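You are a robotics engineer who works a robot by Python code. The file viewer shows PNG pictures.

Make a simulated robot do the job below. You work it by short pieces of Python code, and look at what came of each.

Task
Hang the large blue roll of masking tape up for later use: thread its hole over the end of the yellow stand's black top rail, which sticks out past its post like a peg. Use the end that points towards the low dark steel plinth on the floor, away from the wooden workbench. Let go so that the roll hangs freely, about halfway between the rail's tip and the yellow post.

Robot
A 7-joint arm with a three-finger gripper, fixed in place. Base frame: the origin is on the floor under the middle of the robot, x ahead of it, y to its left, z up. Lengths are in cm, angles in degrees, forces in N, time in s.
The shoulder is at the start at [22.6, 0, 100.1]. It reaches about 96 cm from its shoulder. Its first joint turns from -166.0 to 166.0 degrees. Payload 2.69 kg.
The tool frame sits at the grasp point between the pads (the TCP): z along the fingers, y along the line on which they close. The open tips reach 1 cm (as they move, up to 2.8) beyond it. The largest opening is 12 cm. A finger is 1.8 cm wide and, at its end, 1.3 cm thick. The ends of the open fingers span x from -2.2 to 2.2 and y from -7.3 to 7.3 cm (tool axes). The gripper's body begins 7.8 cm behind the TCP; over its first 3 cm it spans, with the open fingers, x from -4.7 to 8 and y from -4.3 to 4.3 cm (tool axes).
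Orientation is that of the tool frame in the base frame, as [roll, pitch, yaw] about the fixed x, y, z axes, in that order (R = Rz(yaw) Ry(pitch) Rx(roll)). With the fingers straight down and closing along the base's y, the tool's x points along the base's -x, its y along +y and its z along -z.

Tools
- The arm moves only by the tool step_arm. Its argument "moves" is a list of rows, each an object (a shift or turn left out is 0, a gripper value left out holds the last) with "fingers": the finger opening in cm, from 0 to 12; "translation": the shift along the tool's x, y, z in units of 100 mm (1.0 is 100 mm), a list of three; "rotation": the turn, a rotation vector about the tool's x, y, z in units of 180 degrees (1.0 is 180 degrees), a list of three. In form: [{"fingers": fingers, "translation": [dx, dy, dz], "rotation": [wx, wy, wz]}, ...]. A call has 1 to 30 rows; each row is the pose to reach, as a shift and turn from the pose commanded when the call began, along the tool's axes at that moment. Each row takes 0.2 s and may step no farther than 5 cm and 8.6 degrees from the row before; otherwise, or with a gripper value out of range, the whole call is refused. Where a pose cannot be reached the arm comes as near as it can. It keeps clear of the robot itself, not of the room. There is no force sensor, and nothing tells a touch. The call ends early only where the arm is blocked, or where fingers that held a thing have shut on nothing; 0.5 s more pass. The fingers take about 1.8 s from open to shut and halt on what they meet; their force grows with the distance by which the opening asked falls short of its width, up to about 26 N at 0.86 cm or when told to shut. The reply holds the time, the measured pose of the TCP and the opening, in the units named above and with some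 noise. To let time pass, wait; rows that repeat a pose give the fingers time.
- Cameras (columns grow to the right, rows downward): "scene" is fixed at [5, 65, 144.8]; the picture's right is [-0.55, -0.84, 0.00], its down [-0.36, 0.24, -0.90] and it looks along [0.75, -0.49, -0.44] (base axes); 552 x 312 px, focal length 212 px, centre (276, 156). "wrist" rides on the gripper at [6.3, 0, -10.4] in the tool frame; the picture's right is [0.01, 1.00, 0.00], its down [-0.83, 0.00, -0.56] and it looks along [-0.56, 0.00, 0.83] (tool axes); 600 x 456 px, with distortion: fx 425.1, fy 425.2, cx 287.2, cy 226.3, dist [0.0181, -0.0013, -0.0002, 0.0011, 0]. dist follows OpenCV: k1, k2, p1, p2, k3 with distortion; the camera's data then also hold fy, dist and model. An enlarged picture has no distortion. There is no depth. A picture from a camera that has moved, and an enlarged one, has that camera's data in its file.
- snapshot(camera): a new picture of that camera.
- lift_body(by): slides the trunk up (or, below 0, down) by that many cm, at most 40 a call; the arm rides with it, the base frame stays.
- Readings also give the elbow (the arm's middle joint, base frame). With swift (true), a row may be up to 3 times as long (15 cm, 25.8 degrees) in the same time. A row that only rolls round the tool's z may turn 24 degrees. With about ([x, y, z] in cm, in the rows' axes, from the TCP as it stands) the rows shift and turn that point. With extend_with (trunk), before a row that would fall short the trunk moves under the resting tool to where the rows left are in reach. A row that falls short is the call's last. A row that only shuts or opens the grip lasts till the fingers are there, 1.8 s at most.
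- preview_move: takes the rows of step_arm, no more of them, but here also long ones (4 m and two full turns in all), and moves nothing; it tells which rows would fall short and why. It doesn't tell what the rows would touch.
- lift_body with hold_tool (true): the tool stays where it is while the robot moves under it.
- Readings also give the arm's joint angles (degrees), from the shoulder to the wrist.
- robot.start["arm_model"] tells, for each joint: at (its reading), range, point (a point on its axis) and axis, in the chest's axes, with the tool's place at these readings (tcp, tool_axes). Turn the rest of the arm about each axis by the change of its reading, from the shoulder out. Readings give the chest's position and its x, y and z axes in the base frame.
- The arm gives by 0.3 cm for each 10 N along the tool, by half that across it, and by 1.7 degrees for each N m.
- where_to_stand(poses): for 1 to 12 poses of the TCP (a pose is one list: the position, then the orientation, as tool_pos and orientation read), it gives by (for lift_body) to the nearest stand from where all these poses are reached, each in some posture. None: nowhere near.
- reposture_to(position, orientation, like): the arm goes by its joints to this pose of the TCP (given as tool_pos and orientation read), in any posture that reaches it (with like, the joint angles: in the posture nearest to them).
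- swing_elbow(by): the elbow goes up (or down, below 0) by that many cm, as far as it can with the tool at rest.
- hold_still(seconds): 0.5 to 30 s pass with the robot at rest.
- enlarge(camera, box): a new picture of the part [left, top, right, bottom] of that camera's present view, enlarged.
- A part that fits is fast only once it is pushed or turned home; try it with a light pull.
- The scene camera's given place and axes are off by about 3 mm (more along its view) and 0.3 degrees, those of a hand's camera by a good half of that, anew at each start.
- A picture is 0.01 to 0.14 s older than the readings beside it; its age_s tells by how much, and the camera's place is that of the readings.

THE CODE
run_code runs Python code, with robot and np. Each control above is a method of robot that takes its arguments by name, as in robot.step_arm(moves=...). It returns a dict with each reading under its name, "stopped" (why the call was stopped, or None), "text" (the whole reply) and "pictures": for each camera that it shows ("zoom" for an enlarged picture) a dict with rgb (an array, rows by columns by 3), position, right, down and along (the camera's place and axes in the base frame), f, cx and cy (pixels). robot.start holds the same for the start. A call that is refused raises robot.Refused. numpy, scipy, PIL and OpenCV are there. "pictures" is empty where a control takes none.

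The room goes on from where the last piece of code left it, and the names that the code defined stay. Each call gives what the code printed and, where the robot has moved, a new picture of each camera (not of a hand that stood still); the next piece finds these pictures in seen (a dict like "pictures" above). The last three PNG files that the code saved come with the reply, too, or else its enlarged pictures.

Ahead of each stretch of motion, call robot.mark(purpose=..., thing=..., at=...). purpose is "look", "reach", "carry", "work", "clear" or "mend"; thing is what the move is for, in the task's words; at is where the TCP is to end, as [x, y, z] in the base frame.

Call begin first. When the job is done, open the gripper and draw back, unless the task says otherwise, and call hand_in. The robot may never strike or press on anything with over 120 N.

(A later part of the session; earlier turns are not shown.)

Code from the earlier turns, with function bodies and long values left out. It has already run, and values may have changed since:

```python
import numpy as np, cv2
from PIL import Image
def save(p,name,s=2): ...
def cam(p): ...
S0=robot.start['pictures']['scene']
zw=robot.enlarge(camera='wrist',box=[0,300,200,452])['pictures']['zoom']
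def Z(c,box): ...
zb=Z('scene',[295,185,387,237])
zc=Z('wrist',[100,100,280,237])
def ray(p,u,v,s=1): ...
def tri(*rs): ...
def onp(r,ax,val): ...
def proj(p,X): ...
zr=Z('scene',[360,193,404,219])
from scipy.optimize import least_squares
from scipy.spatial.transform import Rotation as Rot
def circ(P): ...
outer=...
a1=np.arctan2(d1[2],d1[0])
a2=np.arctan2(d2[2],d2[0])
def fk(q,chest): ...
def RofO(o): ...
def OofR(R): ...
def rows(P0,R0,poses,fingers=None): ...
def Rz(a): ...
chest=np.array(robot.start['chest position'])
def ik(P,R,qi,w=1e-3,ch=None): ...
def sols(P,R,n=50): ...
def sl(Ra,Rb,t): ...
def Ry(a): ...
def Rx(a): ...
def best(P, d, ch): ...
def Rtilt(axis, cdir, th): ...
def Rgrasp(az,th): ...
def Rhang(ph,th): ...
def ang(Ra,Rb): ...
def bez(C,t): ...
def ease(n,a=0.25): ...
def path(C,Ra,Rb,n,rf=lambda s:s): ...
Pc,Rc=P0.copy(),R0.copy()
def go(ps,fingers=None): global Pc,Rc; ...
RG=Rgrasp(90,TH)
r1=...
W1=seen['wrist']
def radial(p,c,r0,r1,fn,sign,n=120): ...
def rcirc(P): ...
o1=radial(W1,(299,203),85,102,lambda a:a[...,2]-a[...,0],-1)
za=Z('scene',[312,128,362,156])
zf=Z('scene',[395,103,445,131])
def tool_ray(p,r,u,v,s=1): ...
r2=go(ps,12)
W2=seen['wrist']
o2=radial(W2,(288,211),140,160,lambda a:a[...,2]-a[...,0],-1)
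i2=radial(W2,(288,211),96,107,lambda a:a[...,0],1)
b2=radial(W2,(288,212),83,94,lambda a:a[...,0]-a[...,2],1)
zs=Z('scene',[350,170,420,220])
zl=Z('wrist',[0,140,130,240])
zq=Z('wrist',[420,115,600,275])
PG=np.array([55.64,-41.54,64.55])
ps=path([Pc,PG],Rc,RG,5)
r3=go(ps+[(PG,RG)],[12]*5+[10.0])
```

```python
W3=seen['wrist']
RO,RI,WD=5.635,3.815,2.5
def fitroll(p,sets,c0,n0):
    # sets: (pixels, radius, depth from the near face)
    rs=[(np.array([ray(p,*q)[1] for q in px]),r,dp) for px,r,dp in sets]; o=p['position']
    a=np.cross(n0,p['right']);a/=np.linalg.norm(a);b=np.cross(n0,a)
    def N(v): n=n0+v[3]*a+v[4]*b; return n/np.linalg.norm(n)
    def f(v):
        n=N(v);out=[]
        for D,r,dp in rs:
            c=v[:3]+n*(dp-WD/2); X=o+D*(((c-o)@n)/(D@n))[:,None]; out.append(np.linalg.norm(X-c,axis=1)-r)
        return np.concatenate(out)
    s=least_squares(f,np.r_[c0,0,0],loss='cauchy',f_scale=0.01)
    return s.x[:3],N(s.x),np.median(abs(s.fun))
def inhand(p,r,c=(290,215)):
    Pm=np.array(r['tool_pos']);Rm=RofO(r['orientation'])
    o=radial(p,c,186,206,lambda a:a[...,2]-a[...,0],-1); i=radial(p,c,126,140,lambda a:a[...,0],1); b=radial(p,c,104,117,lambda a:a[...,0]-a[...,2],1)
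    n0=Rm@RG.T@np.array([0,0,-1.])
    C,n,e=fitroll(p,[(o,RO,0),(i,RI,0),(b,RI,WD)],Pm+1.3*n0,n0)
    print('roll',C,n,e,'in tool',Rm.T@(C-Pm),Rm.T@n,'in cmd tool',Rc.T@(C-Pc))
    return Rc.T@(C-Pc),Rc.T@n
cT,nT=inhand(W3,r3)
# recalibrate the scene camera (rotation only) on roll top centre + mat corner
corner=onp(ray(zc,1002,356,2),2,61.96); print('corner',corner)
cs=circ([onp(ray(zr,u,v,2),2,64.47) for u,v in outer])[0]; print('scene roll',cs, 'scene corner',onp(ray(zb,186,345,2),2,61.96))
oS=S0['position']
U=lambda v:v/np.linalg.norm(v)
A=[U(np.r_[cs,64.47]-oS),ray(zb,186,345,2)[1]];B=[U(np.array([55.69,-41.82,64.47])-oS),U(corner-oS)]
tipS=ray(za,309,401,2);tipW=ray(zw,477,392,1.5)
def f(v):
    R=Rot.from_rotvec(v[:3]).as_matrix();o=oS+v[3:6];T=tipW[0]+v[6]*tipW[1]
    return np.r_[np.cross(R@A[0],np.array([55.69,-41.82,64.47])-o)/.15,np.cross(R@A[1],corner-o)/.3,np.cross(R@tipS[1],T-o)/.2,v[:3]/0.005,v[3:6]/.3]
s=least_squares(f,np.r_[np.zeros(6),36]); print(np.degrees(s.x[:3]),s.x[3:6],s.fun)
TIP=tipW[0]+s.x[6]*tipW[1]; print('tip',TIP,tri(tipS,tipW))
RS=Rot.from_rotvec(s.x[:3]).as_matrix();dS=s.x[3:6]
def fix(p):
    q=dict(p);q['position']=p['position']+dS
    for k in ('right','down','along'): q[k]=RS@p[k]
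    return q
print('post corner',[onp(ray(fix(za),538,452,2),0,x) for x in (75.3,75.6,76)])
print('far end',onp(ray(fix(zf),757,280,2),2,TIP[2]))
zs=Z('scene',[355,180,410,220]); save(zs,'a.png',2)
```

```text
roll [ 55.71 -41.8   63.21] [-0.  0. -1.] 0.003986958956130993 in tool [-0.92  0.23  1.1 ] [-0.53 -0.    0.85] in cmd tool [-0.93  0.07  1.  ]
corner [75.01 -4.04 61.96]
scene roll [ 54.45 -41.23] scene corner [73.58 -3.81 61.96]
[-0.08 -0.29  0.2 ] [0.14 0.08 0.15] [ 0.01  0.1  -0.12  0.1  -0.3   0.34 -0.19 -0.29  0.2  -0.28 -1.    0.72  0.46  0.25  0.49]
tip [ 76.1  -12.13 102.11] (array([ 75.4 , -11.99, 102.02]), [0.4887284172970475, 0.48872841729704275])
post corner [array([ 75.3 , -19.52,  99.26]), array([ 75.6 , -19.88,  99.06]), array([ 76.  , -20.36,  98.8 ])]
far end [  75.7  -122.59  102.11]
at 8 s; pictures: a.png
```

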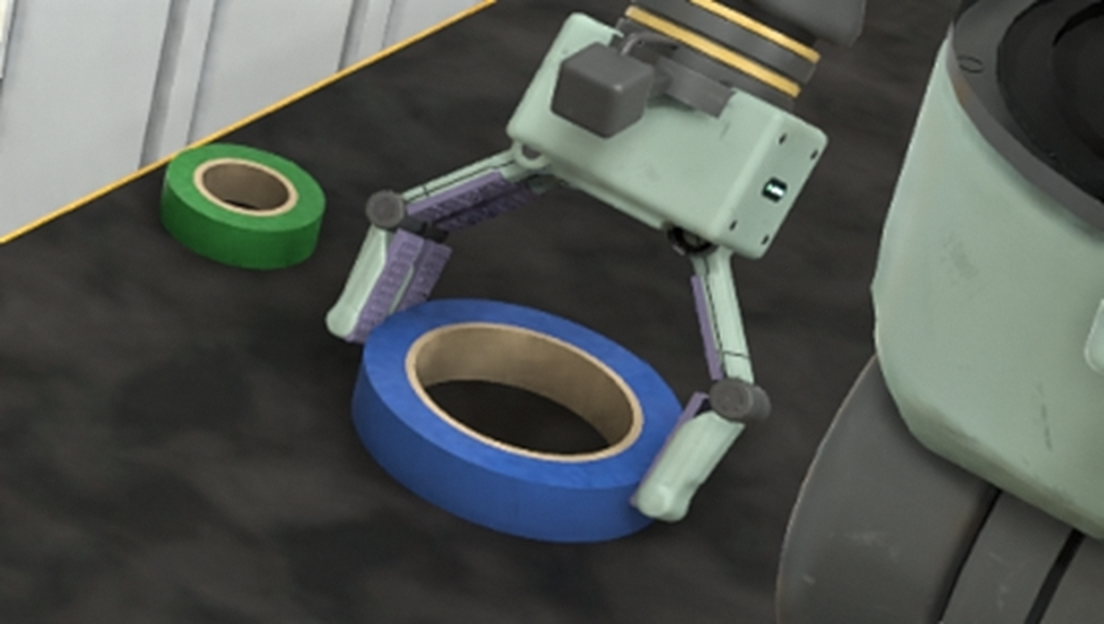

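```python
cT=np.array([-0.93,0.12,1.05]); TIP=np.array([75.9,-12.05,102.2])
def tcp(C,R): return np.array(C,float)-R@cT
def carry(Cend,Rend,n=24):
    C0=Pc+Rc@cT
    ps=path([C0,C0+[0,0,22],[60,-4,90],Cend],Rc,Rend,n,rf=lambda s:(s-0.08)/0.92)
    return [(tcp(c,R),R) for c,R in ps]
hand=[[x,y,z] for x in (-4.7,1.5,9) for y in (-4.3,0,4.3) for z in (-7.8,-11,-15)]+[[x,y,z] for x in (-2.2,2.2) for y in (-7.5,7.5) for z in (1.5,-4)]+[[x,y,-24] for x in (-5,5) for y in (-5,5)]
ax1=np.cross(nT,[0,1,0]);ax1/=np.linalg.norm(ax1);ax2=np.cross(nT,ax1)
ring=[cT+r*(np.cos(a)*ax1+np.sin(a)*ax2)+d*nT for r in (RI,RO) for d in (-WD/2,WD/2) for a in np.linspace(0,2*np.pi,72)]
def clear(P,R,pts):
    X=np.array(pts)@R.T+P
    rad=np.hypot(X[:,0]-TIP[0],X[:,2]-TIP[2])-2.78; dy=X[:,1]-TIP[1]
    dr=np.where((rad>0)&(dy>0),np.hypot(rad,dy),np.maximum(rad,dy))
    dp=np.linalg.norm(np.maximum(0,np.maximum(np.array([75.5,-23.1,57])-X,X-np.array([78.7,-20,105.3]))),axis=1)
    return round(min(dr.min(),dp.min()),2)
for th,ph in ((38,40),(39,40),(40,35),(40,45),(41,40),(42,40),(42,50)):
    R=Rhang(ph,th); ps=carry([75.9,-8,102.2],R)
    ex=[(tcp([75.9,-16,102.2],R),R),(tcp([75.9,-16,101.2],Rhang(ph,32)),Rhang(ph,32))]
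    print(th,ph,robot.preview_move(moves=rows(Pc,Rc,ps+ex))['text'][:135],min(clear(*p,hand) for p in ps),min(clear(*p,ring) for p in ps),clear(*ex[0],ring))
```

```text
max step 3.65 5.76
38 40 every row is in reach 0.94 1.28 0.88
max step 3.65 5.71
39 40 every row is in reach 0.94 1.27 0.85
max step 3.65 5.79
40 35 every row is in reach 0.88 1.33 0.82
max step 3.65 5.53
40 45 every row is in reach 1.01 1.23 0.82
max step 3.65 5.61
41 40 every row is in reach 0.95 1.27 0.79
max step 3.65 5.56
42 40 every row is in reach 0.95 1.26 0.76
max step 3.65 5.31
42 50 every row is in reach 1.09 1.18 0.76
at 8 s; pictures: scene, wrist
```

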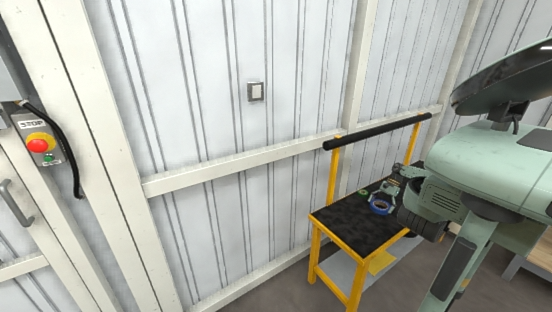

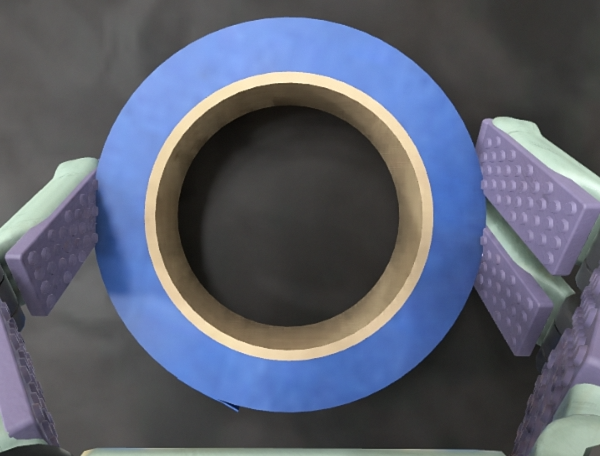

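```python
robot.mark(purpose='carry',thing='large blue roll of masking tape',at=[76,-14.7,101.3])
ps=path([Pc,Pc+[0,0,3],Pc+[0.1,0.8,5.5]],Rc,Rc,4)
r4=go(ps)
W4=robot.snapshot(camera='wrist')['pictures']['wrist']
print(inhand(W4,r4))
def carry(Cend,Rend,mid,n=22):
    C0=Pc+Rc@cT
    ps=path([C0,C0+[0.5,6,14],mid,Cend],Rc,Rend,n)
    return [(tcp(c,R),R) for c,R in ps]
for th,ph,ye,mid in ((36,40,-7.5,[63,2,94]),(38,40,-7.5,[63,2,94]),(40,40,-7.5,[63,2,94]),(40,40,-7,[64,3,95]),(42,40,-7,[64,3,95])):
    R=Rhang(ph,th); ps=carry([75.9,ye,102.2],R,mid)
    ex=[(tcp([75.9,-16,102.2],R),R),(tcp([75.9,-16,101.2],Rhang(ph,32)),Rhang(ph,32))]
    print(th,ph,robot.preview_move(moves=rows(Pc,Rc,ps+ex))['text'][:135],min(clear(*p,hand) for p in ps),min(clear(*p,ring) for p in ps),clear(*ex[0],ring))
```

```text
max step 1.9 0.0
clock: 9.4
tool_pos: [55.8, -40.77, 69.96]
orientation: [-180.0, -32.0, 90.0]
finger_gap: 10.85
joint angles: [91.6, 87.6, -102.8, 68.1, -58.5, 91.2, -116.7]
elbow: [24.85, -36.05, 97.54]
joints allow a turn about the tool's z of: [310.0, -60.0]
trunk travel left (down, up): [-57.8, 3.6]
chest position: [12.61, -0.03, 99.9]
chest axes: [[1.0, 0.0, -0.0001], [0.0, 1.0, 0.0001], [0.0001, -0.0001, 1.0]]
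err [ 0.06 -0.03 -0.09] 7.720723191066433e-15
roll [ 55.94 -41.12  68.61] [-0.  0. -1.] 0.00407378136305514 in tool [-1.01  0.14  0.96] [-0.53 -0.    0.85] in cmd tool [-1.09  0.2   1.02]
(array([-1.09,  0.2 ,  1.02]), array([-0.53, -0.  ,  0.85]))
max step 4.08 5.86
36 40 every row is in reach 2.1 3.17 0.93
max step 4.08 5.76
38 40 every row is in reach 2.11 3.03 0.88
max step 4.08 5.66
40 40 every row is in reach 2.12 2.89 0.82
max step 4.18 5.66
40 40 every row is in reach 2.43 3.37 0.82
max step 4.18 5.56
42 40 every row is in reach 2.44 3.24 0.76
at 9 s; pictures: scene, wrist
```

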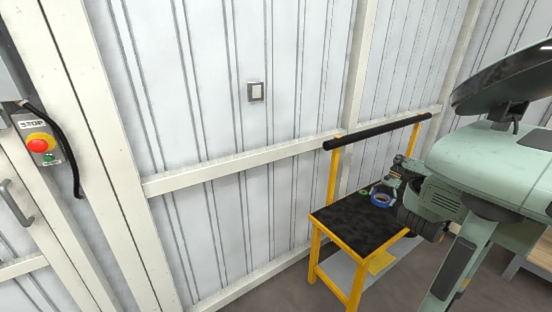

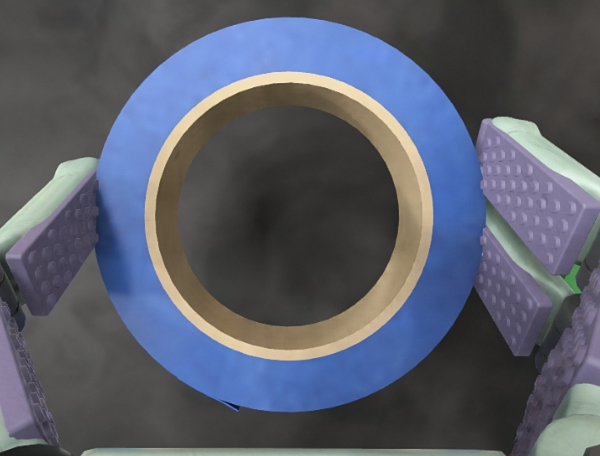

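```python
cT=np.array([-0.98,0.14,1.02])
RH=Rhang(40,39)
ps=carry([75.9,-7.5,102.2],RH,[63.5,3,94.5],22)
pv=robot.preview_move(moves=rows(Pc,Rc,ps))['text']; print(pv,min(clear(*p,hand) for p in ps))
if pv.startswith('every'):
    r5=go(ps)
```

```text
max step 4.15 5.71
every row is in reach 2.36
clock: 14.1
tool_pos: [76.0, -6.06, 101.9]
orientation: [118.1, 29.8, 47.1]
finger_gap: 10.85
joint angles: [43.7, 124.2, -94.1, 114.1, -114.9, 110.6, -3.0]
elbow: [46.75, -18.15, 119.89]
joints allow a turn about the tool's z of: [170.0, -170.0]
trunk travel left (down, up): [-57.8, 3.6]
chest position: [12.61, -0.02, 99.91]
chest axes: [[1.0, 0.0001, 0.0], [-0.0001, 1.0, 0.0001], [0.0, -0.0001, 1.0]]
err [ 0.1   0.03 -0.12] 0.47372393896518006
at 14 s; pictures: scene, wrist
```

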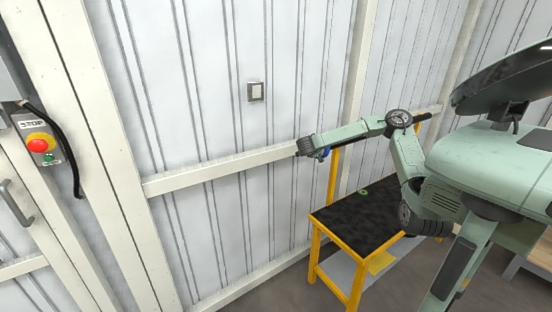

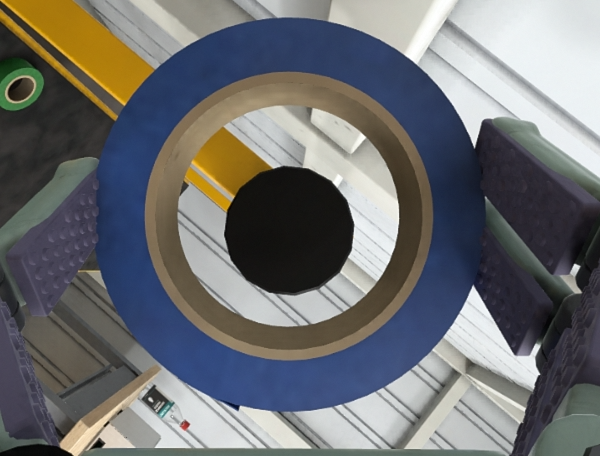

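```python
W5=seen['wrist']; print(cam(W5))
t5=radial(W5,(289.5,230.5),56,72,lambda a:a.sum(2),1)
c2=rcirc(t5); print(c2)
X,e=tri(ray(W5,*c2[0]),tipW); print(X,e)
for y in (-11.8,-12.1,-12.4): print(y,rcirc([onp(ray(W5,*q),1,y)[[0,2]] for q in t5]))
D=np.hypot(X[0]-48.02,X[2]-122.11); print('r from first view',D*np.sin(abs(a1-a2)/2))
o=radial(W5,(290,215),186,206,lambda a:a[...,2]-a[...,0],-1); i=radial(W5,(290,215),126,138,lambda a:a[...,0],1); b=radial(W5,(290,215),104,117,lambda a:a.sum(2),1)
C5,n5,e=fitroll(W5,[(o,RO,0),(i,RI,0),(b,RI,WD)],Pc+Rc@cT,Rc@nT); print('roll',C5,n5,e,Pc+Rc@cT)
print('post front +y edge',onp(ray(W5,210,178),1,-20.2))
zz=Z('wrist',[170,120,410,302]); save(zz,'a.png',2); print(cam(zz))
zs=Z('scene',[285,120,365,175]); save(zs,'b.png',2)
```

```text
{'position': array([ 74.55,   6.12, 103.01]), 'right': array([0.65, 0.  , 0.76]), 'down': array([-0.76, -0.1 ,  0.64]), 'along': array([ 0.08, -0.99, -0.06]), 'f': 425.1, 'cx': 287.2, 'cy': 226.3, 'fy': 425.2, 'dist': array([ 0.02, -0.  , -0.  ,  0.  ,  0.  ]), 'model': 'radial', 'age_s': 0.029}
(array([288.79, 230.25]), np.float64(64.392), np.float64(0.331), 109)
[ 75.96 -12.08 102.11] [0.08715009013822732, 0.08715009013825664]
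-11.8 (array([ 75.92, 102.03]), np.float64(2.731), np.float64(0.014), 111)
-12.1 (array([ 75.94, 102.01]), np.float64(2.777), np.float64(0.014), 111)
-12.4 (array([ 75.97, 101.99]), np.float64(2.822), np.float64(0.015), 111)
r from first view 2.765716682373615
roll [ 75.86  -7.25 102.02] [ 0.1  -0.99 -0.1 ] 0.015926369608788793 [ 75.9  -7.5 102.2]
post front +y edge [ 75.83 -20.2   95.69]
{'position': array([ 74.55,   6.12, 103.01]), 'right': array([0.65, 0.  , 0.76]), 'down': array([-0.76, -0.1 ,  0.64]), 'along': array([ 0.08, -0.99, -0.06]), 'f': 1059.7, 'cx': 293.3, 'cy': 264.4, 'age_s': 0.029}
at 14 s; pictures: a.png, b.png
```

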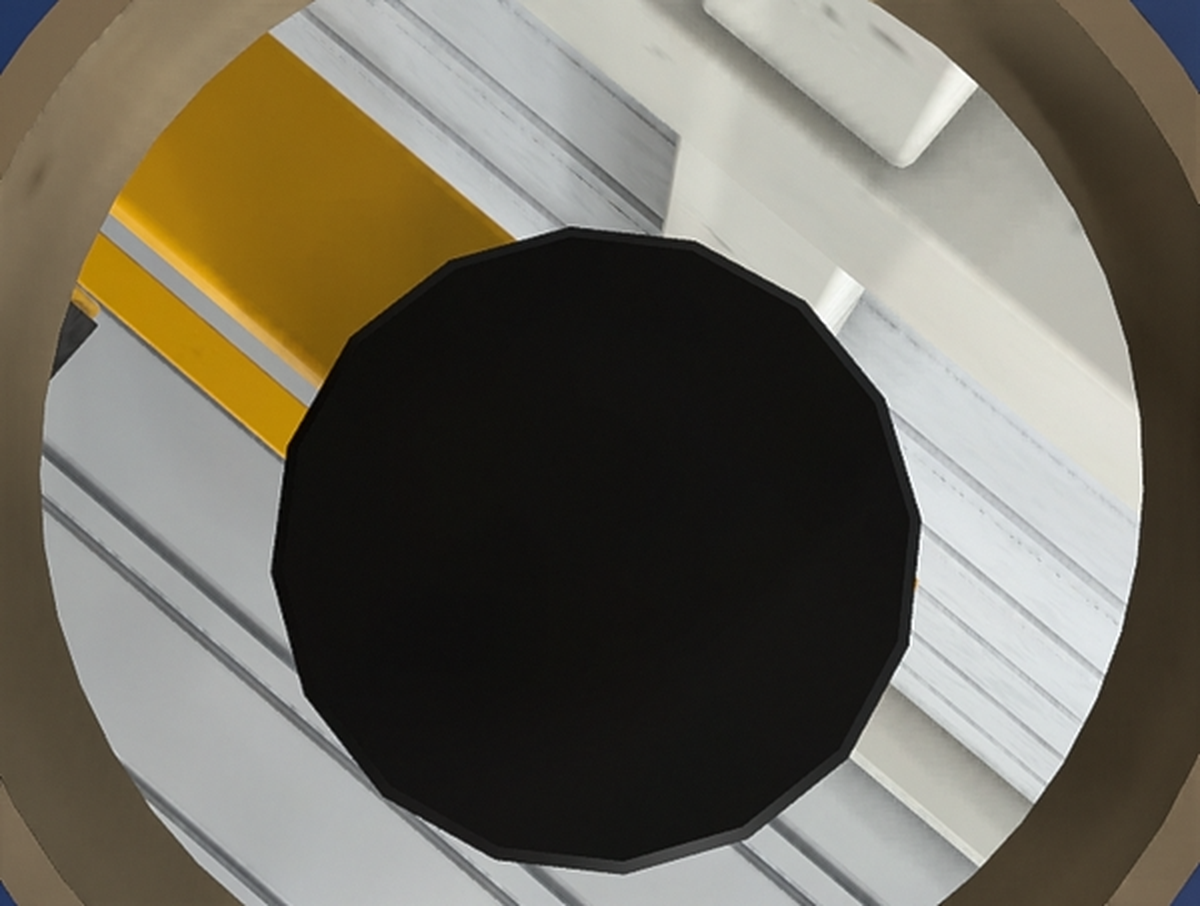

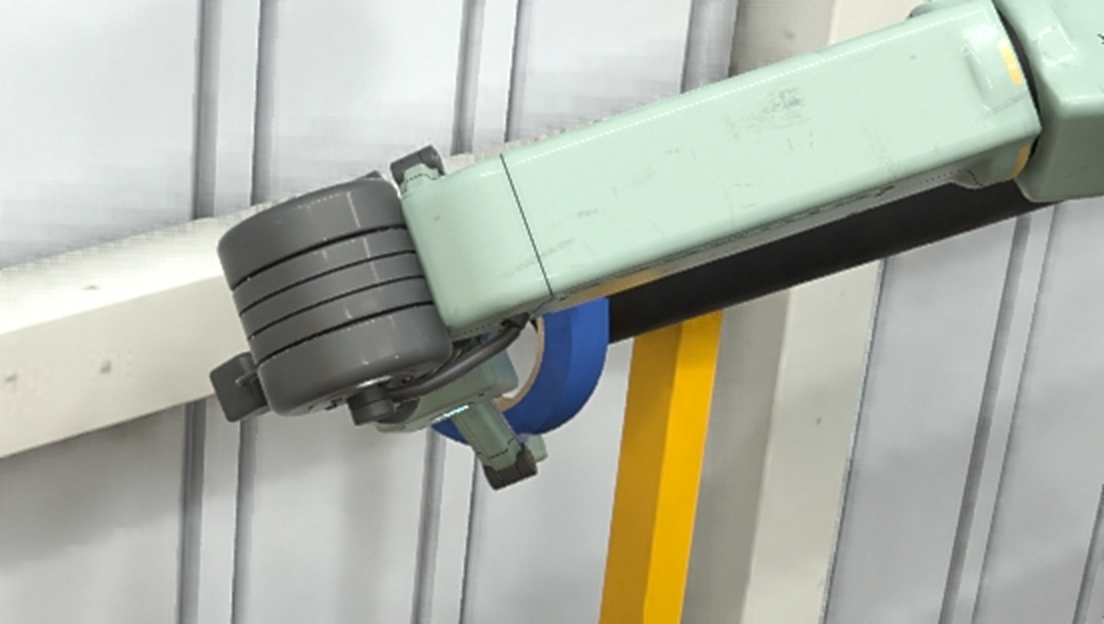

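```python
TIP=np.array([75.97,-12.05,102.18])  # in commanded coordinates
RF=Rhang(40,32.5)
C0=Pc+Rc@cT
pp=path([C0,[75.97,-14,102.25],[75.97,-16.15,102.3],[75.97,-16.15,101.27]],Rc,RF,14,rf=lambda s:(s-0.1)/0.8)
ps=[(tcp(c,R),R) for c,R in pp]
print([clear(*p,ring) for p in ps],min(clear(*p,hand) for p in ps))
print([round(best(p[0],p[1][:,2],chest)[6],1) for p in ps])
pv=robot.preview_move(moves=rows(Pc,Rc,ps))['text']; print(pv)
if pv.startswith('every'):
    robot.mark(purpose='carry',thing='large blue roll of masking tape',at=ps[-1][0].tolist())
    r6=go(ps)
```

```text
max step 1.45 0.77
[np.float64(2.72), np.float64(2.02), np.float64(1.09), np.float64(0.87), np.float64(0.88), np.float64(0.88), np.float64(0.85), np.float64(0.8), np.float64(0.71), np.float64(0.57), np.float64(0.39), np.float64(0.22), np.float64(0.1), np.float64(0.06)] 3.77
[np.float64(2.1), np.float64(2.4), np.float64(2.9), np.float64(3.2), np.float64(3.5), np.float64(3.7), np.float64(3.8), np.float64(3.9), np.float64(3.8), np.float64(3.7), np.float64(3.6), np.float64(3.6), np.float64(3.7), np.float64(3.7)]
every row is in reach
clock: 17.3
tool_pos: [76.09, -14.61, 100.89]
orientation: [114.1, 32.8, 39.8]
finger_gap: 10.85
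joint angles: [51.7, 120.8, -96.3, 114.4, -123.1, 110.8, -6.7]
elbow: [44.59, -22.63, 118.25]
joints allow a turn about the tool's z of: [180.0, -160.0]
trunk travel left (down, up): [-57.8, 3.6]
chest position: [12.61, -0.02, 99.94]
chest axes: [[1.0, 0.0, -0.0001], [0.0, 1.0, 0.0], [0.0001, 0.0, 1.0]]
err [-0.    0.15 -0.09] 0.2029874198130856
at 17 s; pictures: scene, wrist
```

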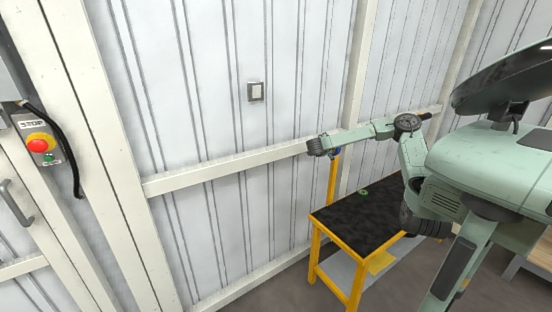

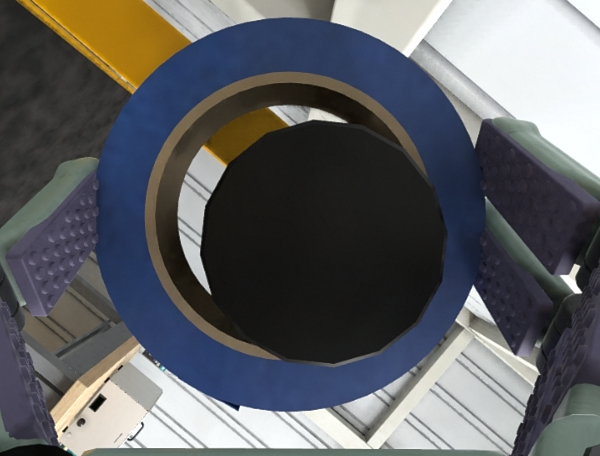

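```python
W6=seen['wrist']; print(cam(W6))
z6=Z('wrist',[130,90,510,379]); save(z6,'a.png',2)
im=np.clip((z6['rgb']/255.)**0.5*255,0,255).astype(np.uint8); Image.fromarray(im).resize((1200,912),Image.LANCZOS).save('a.png')
# roll in camera coordinates from W4 (unchanged in the picture)
B=lambda p:np.array([p['right'],p['down'],p['along']]).T
cC=B(W4).T@(np.array([55.94,-41.12,68.61])-W4['position'])
print('roll now',W6['position']+B(W6)@cC, B(W6)@B(W4).T@[0,0,-1])
o=radial(W6,(290,215),186,206,lambda a:a[...,2]-a[...,0],-1); o4=radial(W4,(290,215),186,206,lambda a:a[...,2]-a[...,0],-1); print(rcirc(o),rcirc(o4))
t6=radial(W6,(324,243),116,130,lambda a:np.log(a.sum(2)+10),1)
for y in (-11.8,-12.0,-12.2,-12.4): print(y,rcirc([onp(ray(W6,*q),1,y)[[0,2]] for q in t6]),rcirc([onp(ray(W5,*q),1,y)[[0,2]] for q in t5]))
zs=Z('scene',[300,125,365,170]); save(zs,'b.png',2)
```

```text
{'position': array([ 75.9 ,  -2.42, 100.96]), 'right': array([0.65, 0.01, 0.76]), 'down': array([-0.76,  0.02,  0.65]), 'along': array([-0.01, -1.  ,  0.02]), 'f': 425.1, 'cx': 287.2, 'cy': 226.3, 'fy': 425.2, 'dist': array([ 0.02, -0.  , -0.  ,  0.  ,  0.  ]), 'model': 'radial', 'age_s': 0.031}
roll now [ 76.   -15.85 101.02] [ 0.01 -1.   -0.01]
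(array([288.35, 214.13]), np.float64(196.903), np.float64(0.177), 96) (array([288.44, 214.12]), np.float64(197.401), np.float64(0.127), 97)
-11.8 (array([ 76.01, 101.94]), np.float64(2.669), np.float64(0.029), 101) (array([ 75.92, 102.03]), np.float64(2.731), np.float64(0.014), 111)
-12.0 (array([ 76.01, 101.96]), np.float64(2.726), np.float64(0.029), 101) (array([ 75.94, 102.02]), np.float64(2.761), np.float64(0.014), 111)
-12.2 (array([ 76.01, 101.98]), np.float64(2.783), np.float64(0.03), 101) (array([ 75.95, 102.01]), np.float64(2.792), np.float64(0.015), 111)
-12.4 (array([ 76.02, 102.  ]), np.float64(2.839), np.float64(0.03), 101) (array([ 75.97, 101.99]), np.float64(2.822), np.float64(0.015), 111)
at 17 s; pictures: a.png, b.png
```

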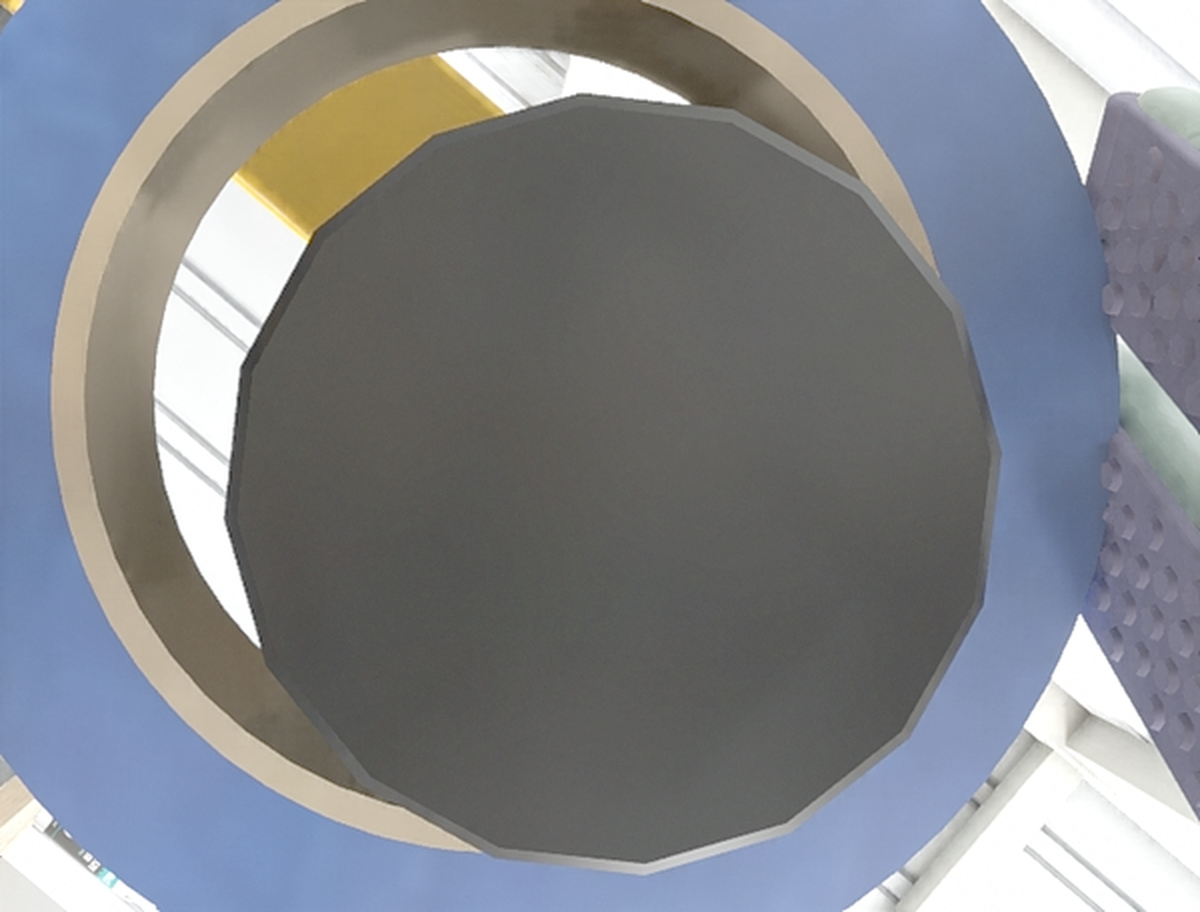

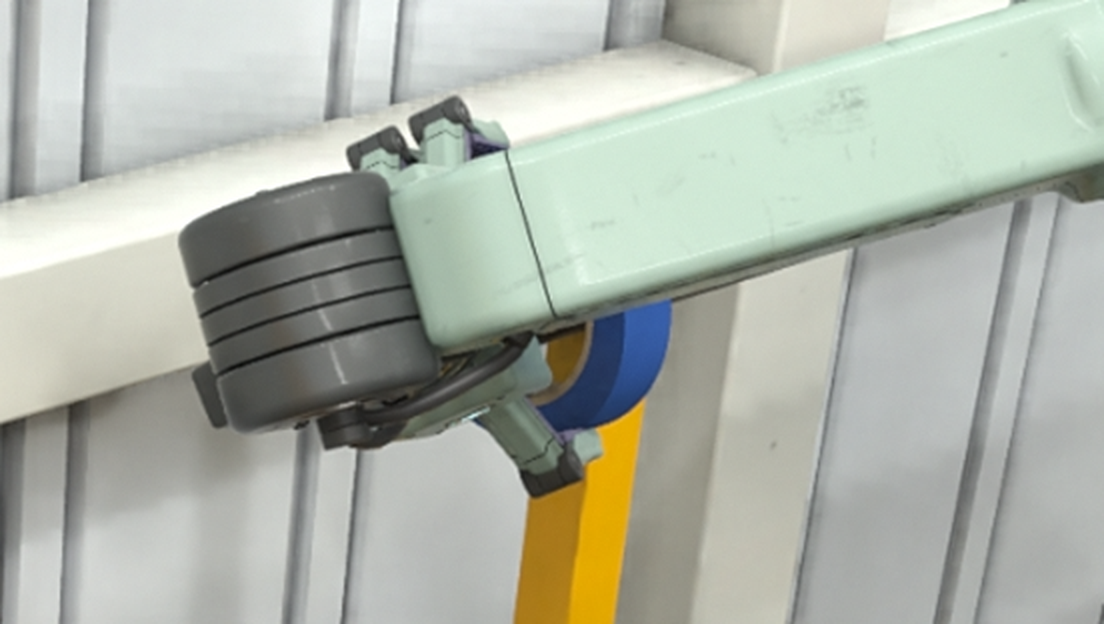

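```python
PE=np.array([71.5,-3.5,103]); RE=Rhang(42,48)
back=path([Pc,Pc+[-1.2,6,1.0],PE],Rc,RE,10,rf=lambda s:(s-0.12)/0.88)
print(robot.preview_move(moves=rows(Pc,Rc,back))['text'],[round(best(p[0],p[1][:,2],chest)[6],1) for p in back],min(clear(*p,hand) for p in back))
robot.mark(purpose='clear',thing='large blue roll of masking tape',at=PE.tolist())
r7=go([(Pc,Rc)],12)
```

```text
max step 1.65 2.34
every row is in reach [np.float64(3.5), np.float64(2.8), np.float64(2.7), np.float64(2.6), np.float64(2.6), np.float64(2.6), np.float64(2.6), np.float64(2.6), np.float64(2.6), np.float64(2.6)] 3.82
clock: 17.8
tool_pos: [76.1, -14.6, 100.89]
orientation: [114.1, 32.8, 39.8]
finger_gap: 12.01
joint angles: [51.6, 120.8, -96.3, 114.3, -123.1, 110.8, -6.7]
elbow: [44.55, -21.99, 117.89]
joints allow a turn about the tool's z of: [180.0, -160.0]
trunk travel left (down, up): [-57.8, 3.6]
chest position: [12.61, -0.02, 99.94]
chest axes: [[1.0, 0.0, 0.0], [0.0, 1.0, 0.0], [0.0, 0.0, 1.0]]
err [ 0.01  0.16 -0.09] 0.2029874198130856
at 18 s; pictures: scene, wrist
```

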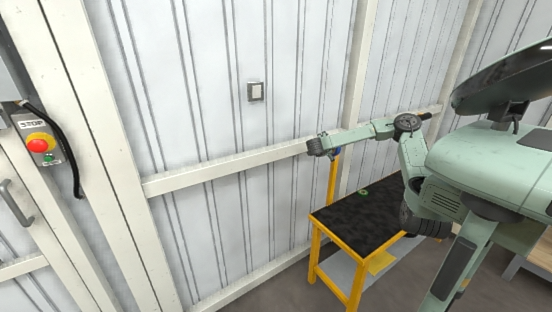

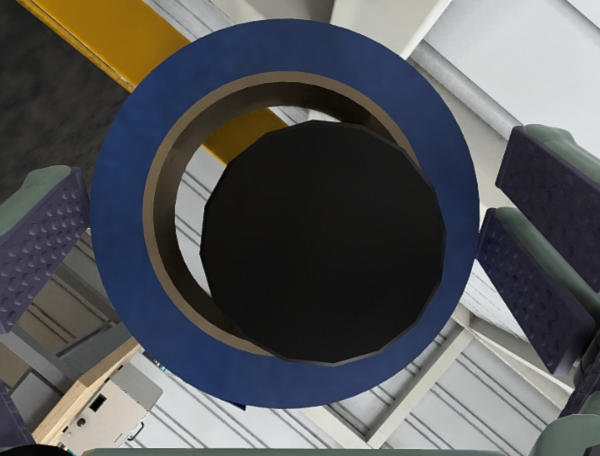

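```python
r8=go(back,12)
```

```text
clock: 20.1
tool_pos: [71.48, -3.46, 103.0]
orientation: [123.5, 26.7, 56.2]
finger_gap: 12.01
joint angles: [49.6, 120.9, -81.2, 122.9, -111.4, 112.9, -4.4]
elbow: [45.15, -21.13, 118.81]
joints allow a turn about the tool's z of: [170.0, -160.0]
trunk travel left (down, up): [-57.8, 3.6]
chest position: [12.6, -0.02, 99.89]
chest axes: [[1.0, 0.0, 0.0001], [0.0, 1.0, -0.0001], [-0.0001, 0.0001, 1.0]]
err [-0.02  0.04  0.  ] 0.3000711363429169
at 20 s; pictures: scene, wrist
```

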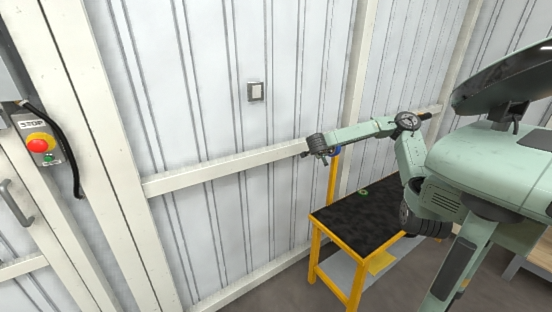

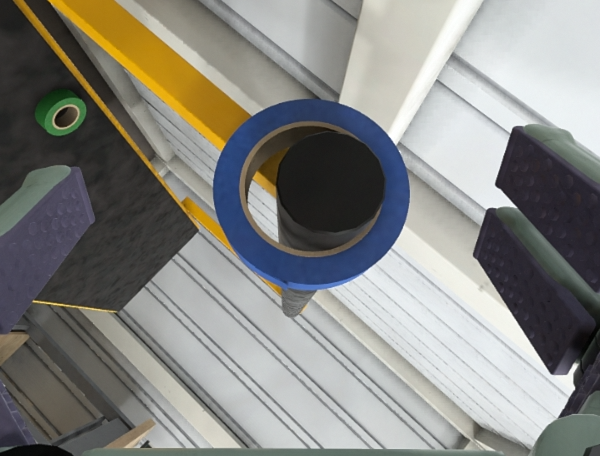

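```python
W8=robot.snapshot(camera='wrist')['pictures']['wrist']
o=radial(W8,(311,193),86,104,lambda a:a[...,2]-a[...,0],-1); o=o[o[:,1]<215]
k=radial(W8,(311,190),64,78,lambda a:a[...,2]-a[...,0],1); k=k[k[:,0]<350]
k2=radial(W2,(288,211),106,116,lambda a:a[...,2]-a[...,0],1); print('core outer r',rcirc([onp(ray(W2,*q),2,64.47) for q in k2]))
for y in (-14.3,-14.7,-15.1): print(y,rcirc([onp(ray(W8,*q),1,y)[[0,2]] for q in o]),rcirc([onp(ray(W8,*q),1,y)[[0,2]] for q in k]))
print('tip',tri(ray(W8,330,181),tipW,ray(W5,*c2[0])))
save(Z('wrist',[180,80,450,320]),'a.png',1.6); save(Z('scene',[295,120,395,215]),'b.png',2)
```

```text
core outer r (array([ 55.69, -41.82]), np.float64(4.131), np.float64(0.003), 120)
-14.3 (array([ 75.75, 101.07]), np.float64(5.452), np.float64(0.009), 57) (array([ 75.78, 101.04]), np.float64(3.988), np.float64(0.005), 70)
-14.7 (array([ 75.87, 101.  ]), np.float64(5.55), np.float64(0.01), 57) (array([ 75.91, 100.96]), np.float64(4.06), np.float64(0.005), 70)
-15.1 (array([ 76.  , 100.92]), np.float64(5.647), np.float64(0.01), 57) (array([ 76.03, 100.89]), np.float64(4.131), np.float64(0.005), 70)
tip (array([ 75.96, -12.09, 102.07]), [0.06061604411569205, 0.11576633816672954, 0.061611851044495826])
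at 20 s; pictures: a.png, b.png
```

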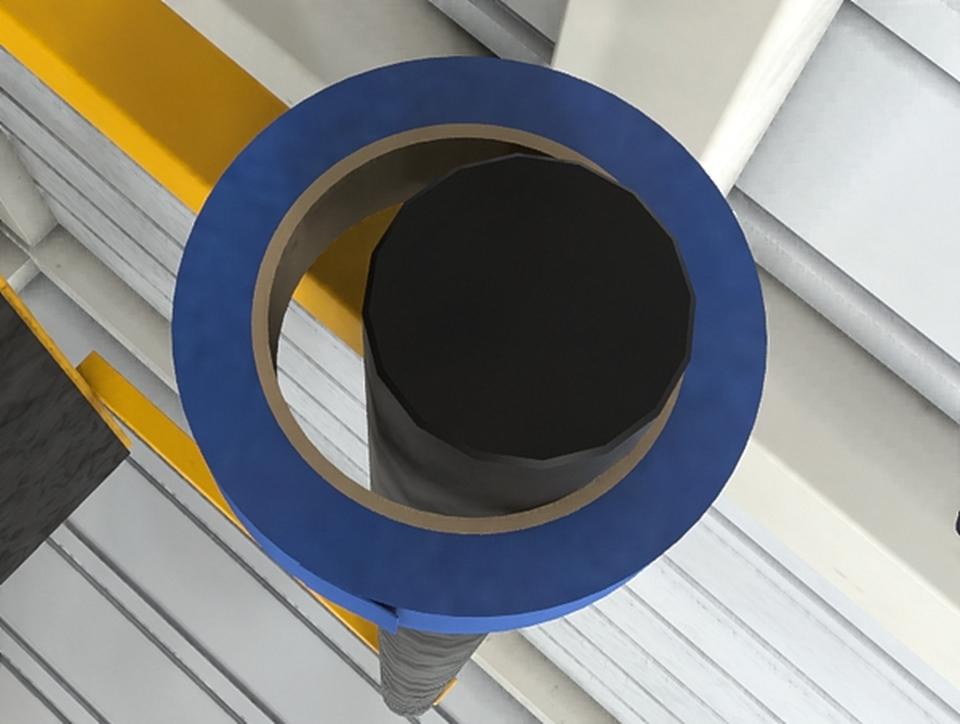

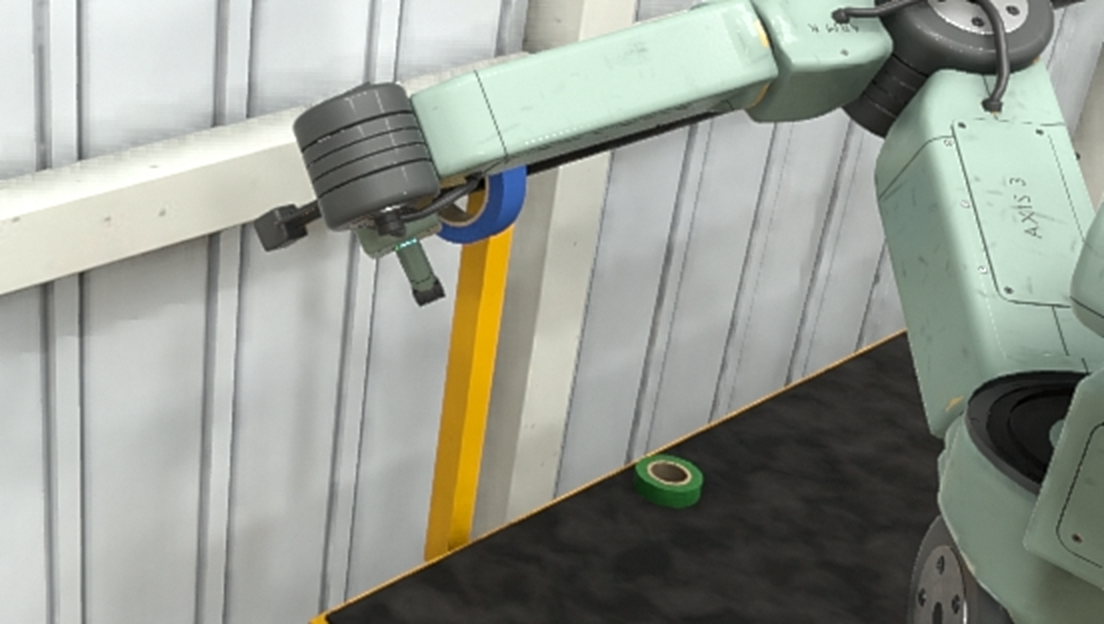

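Request:
hand_in()

```text
Handed in.
```

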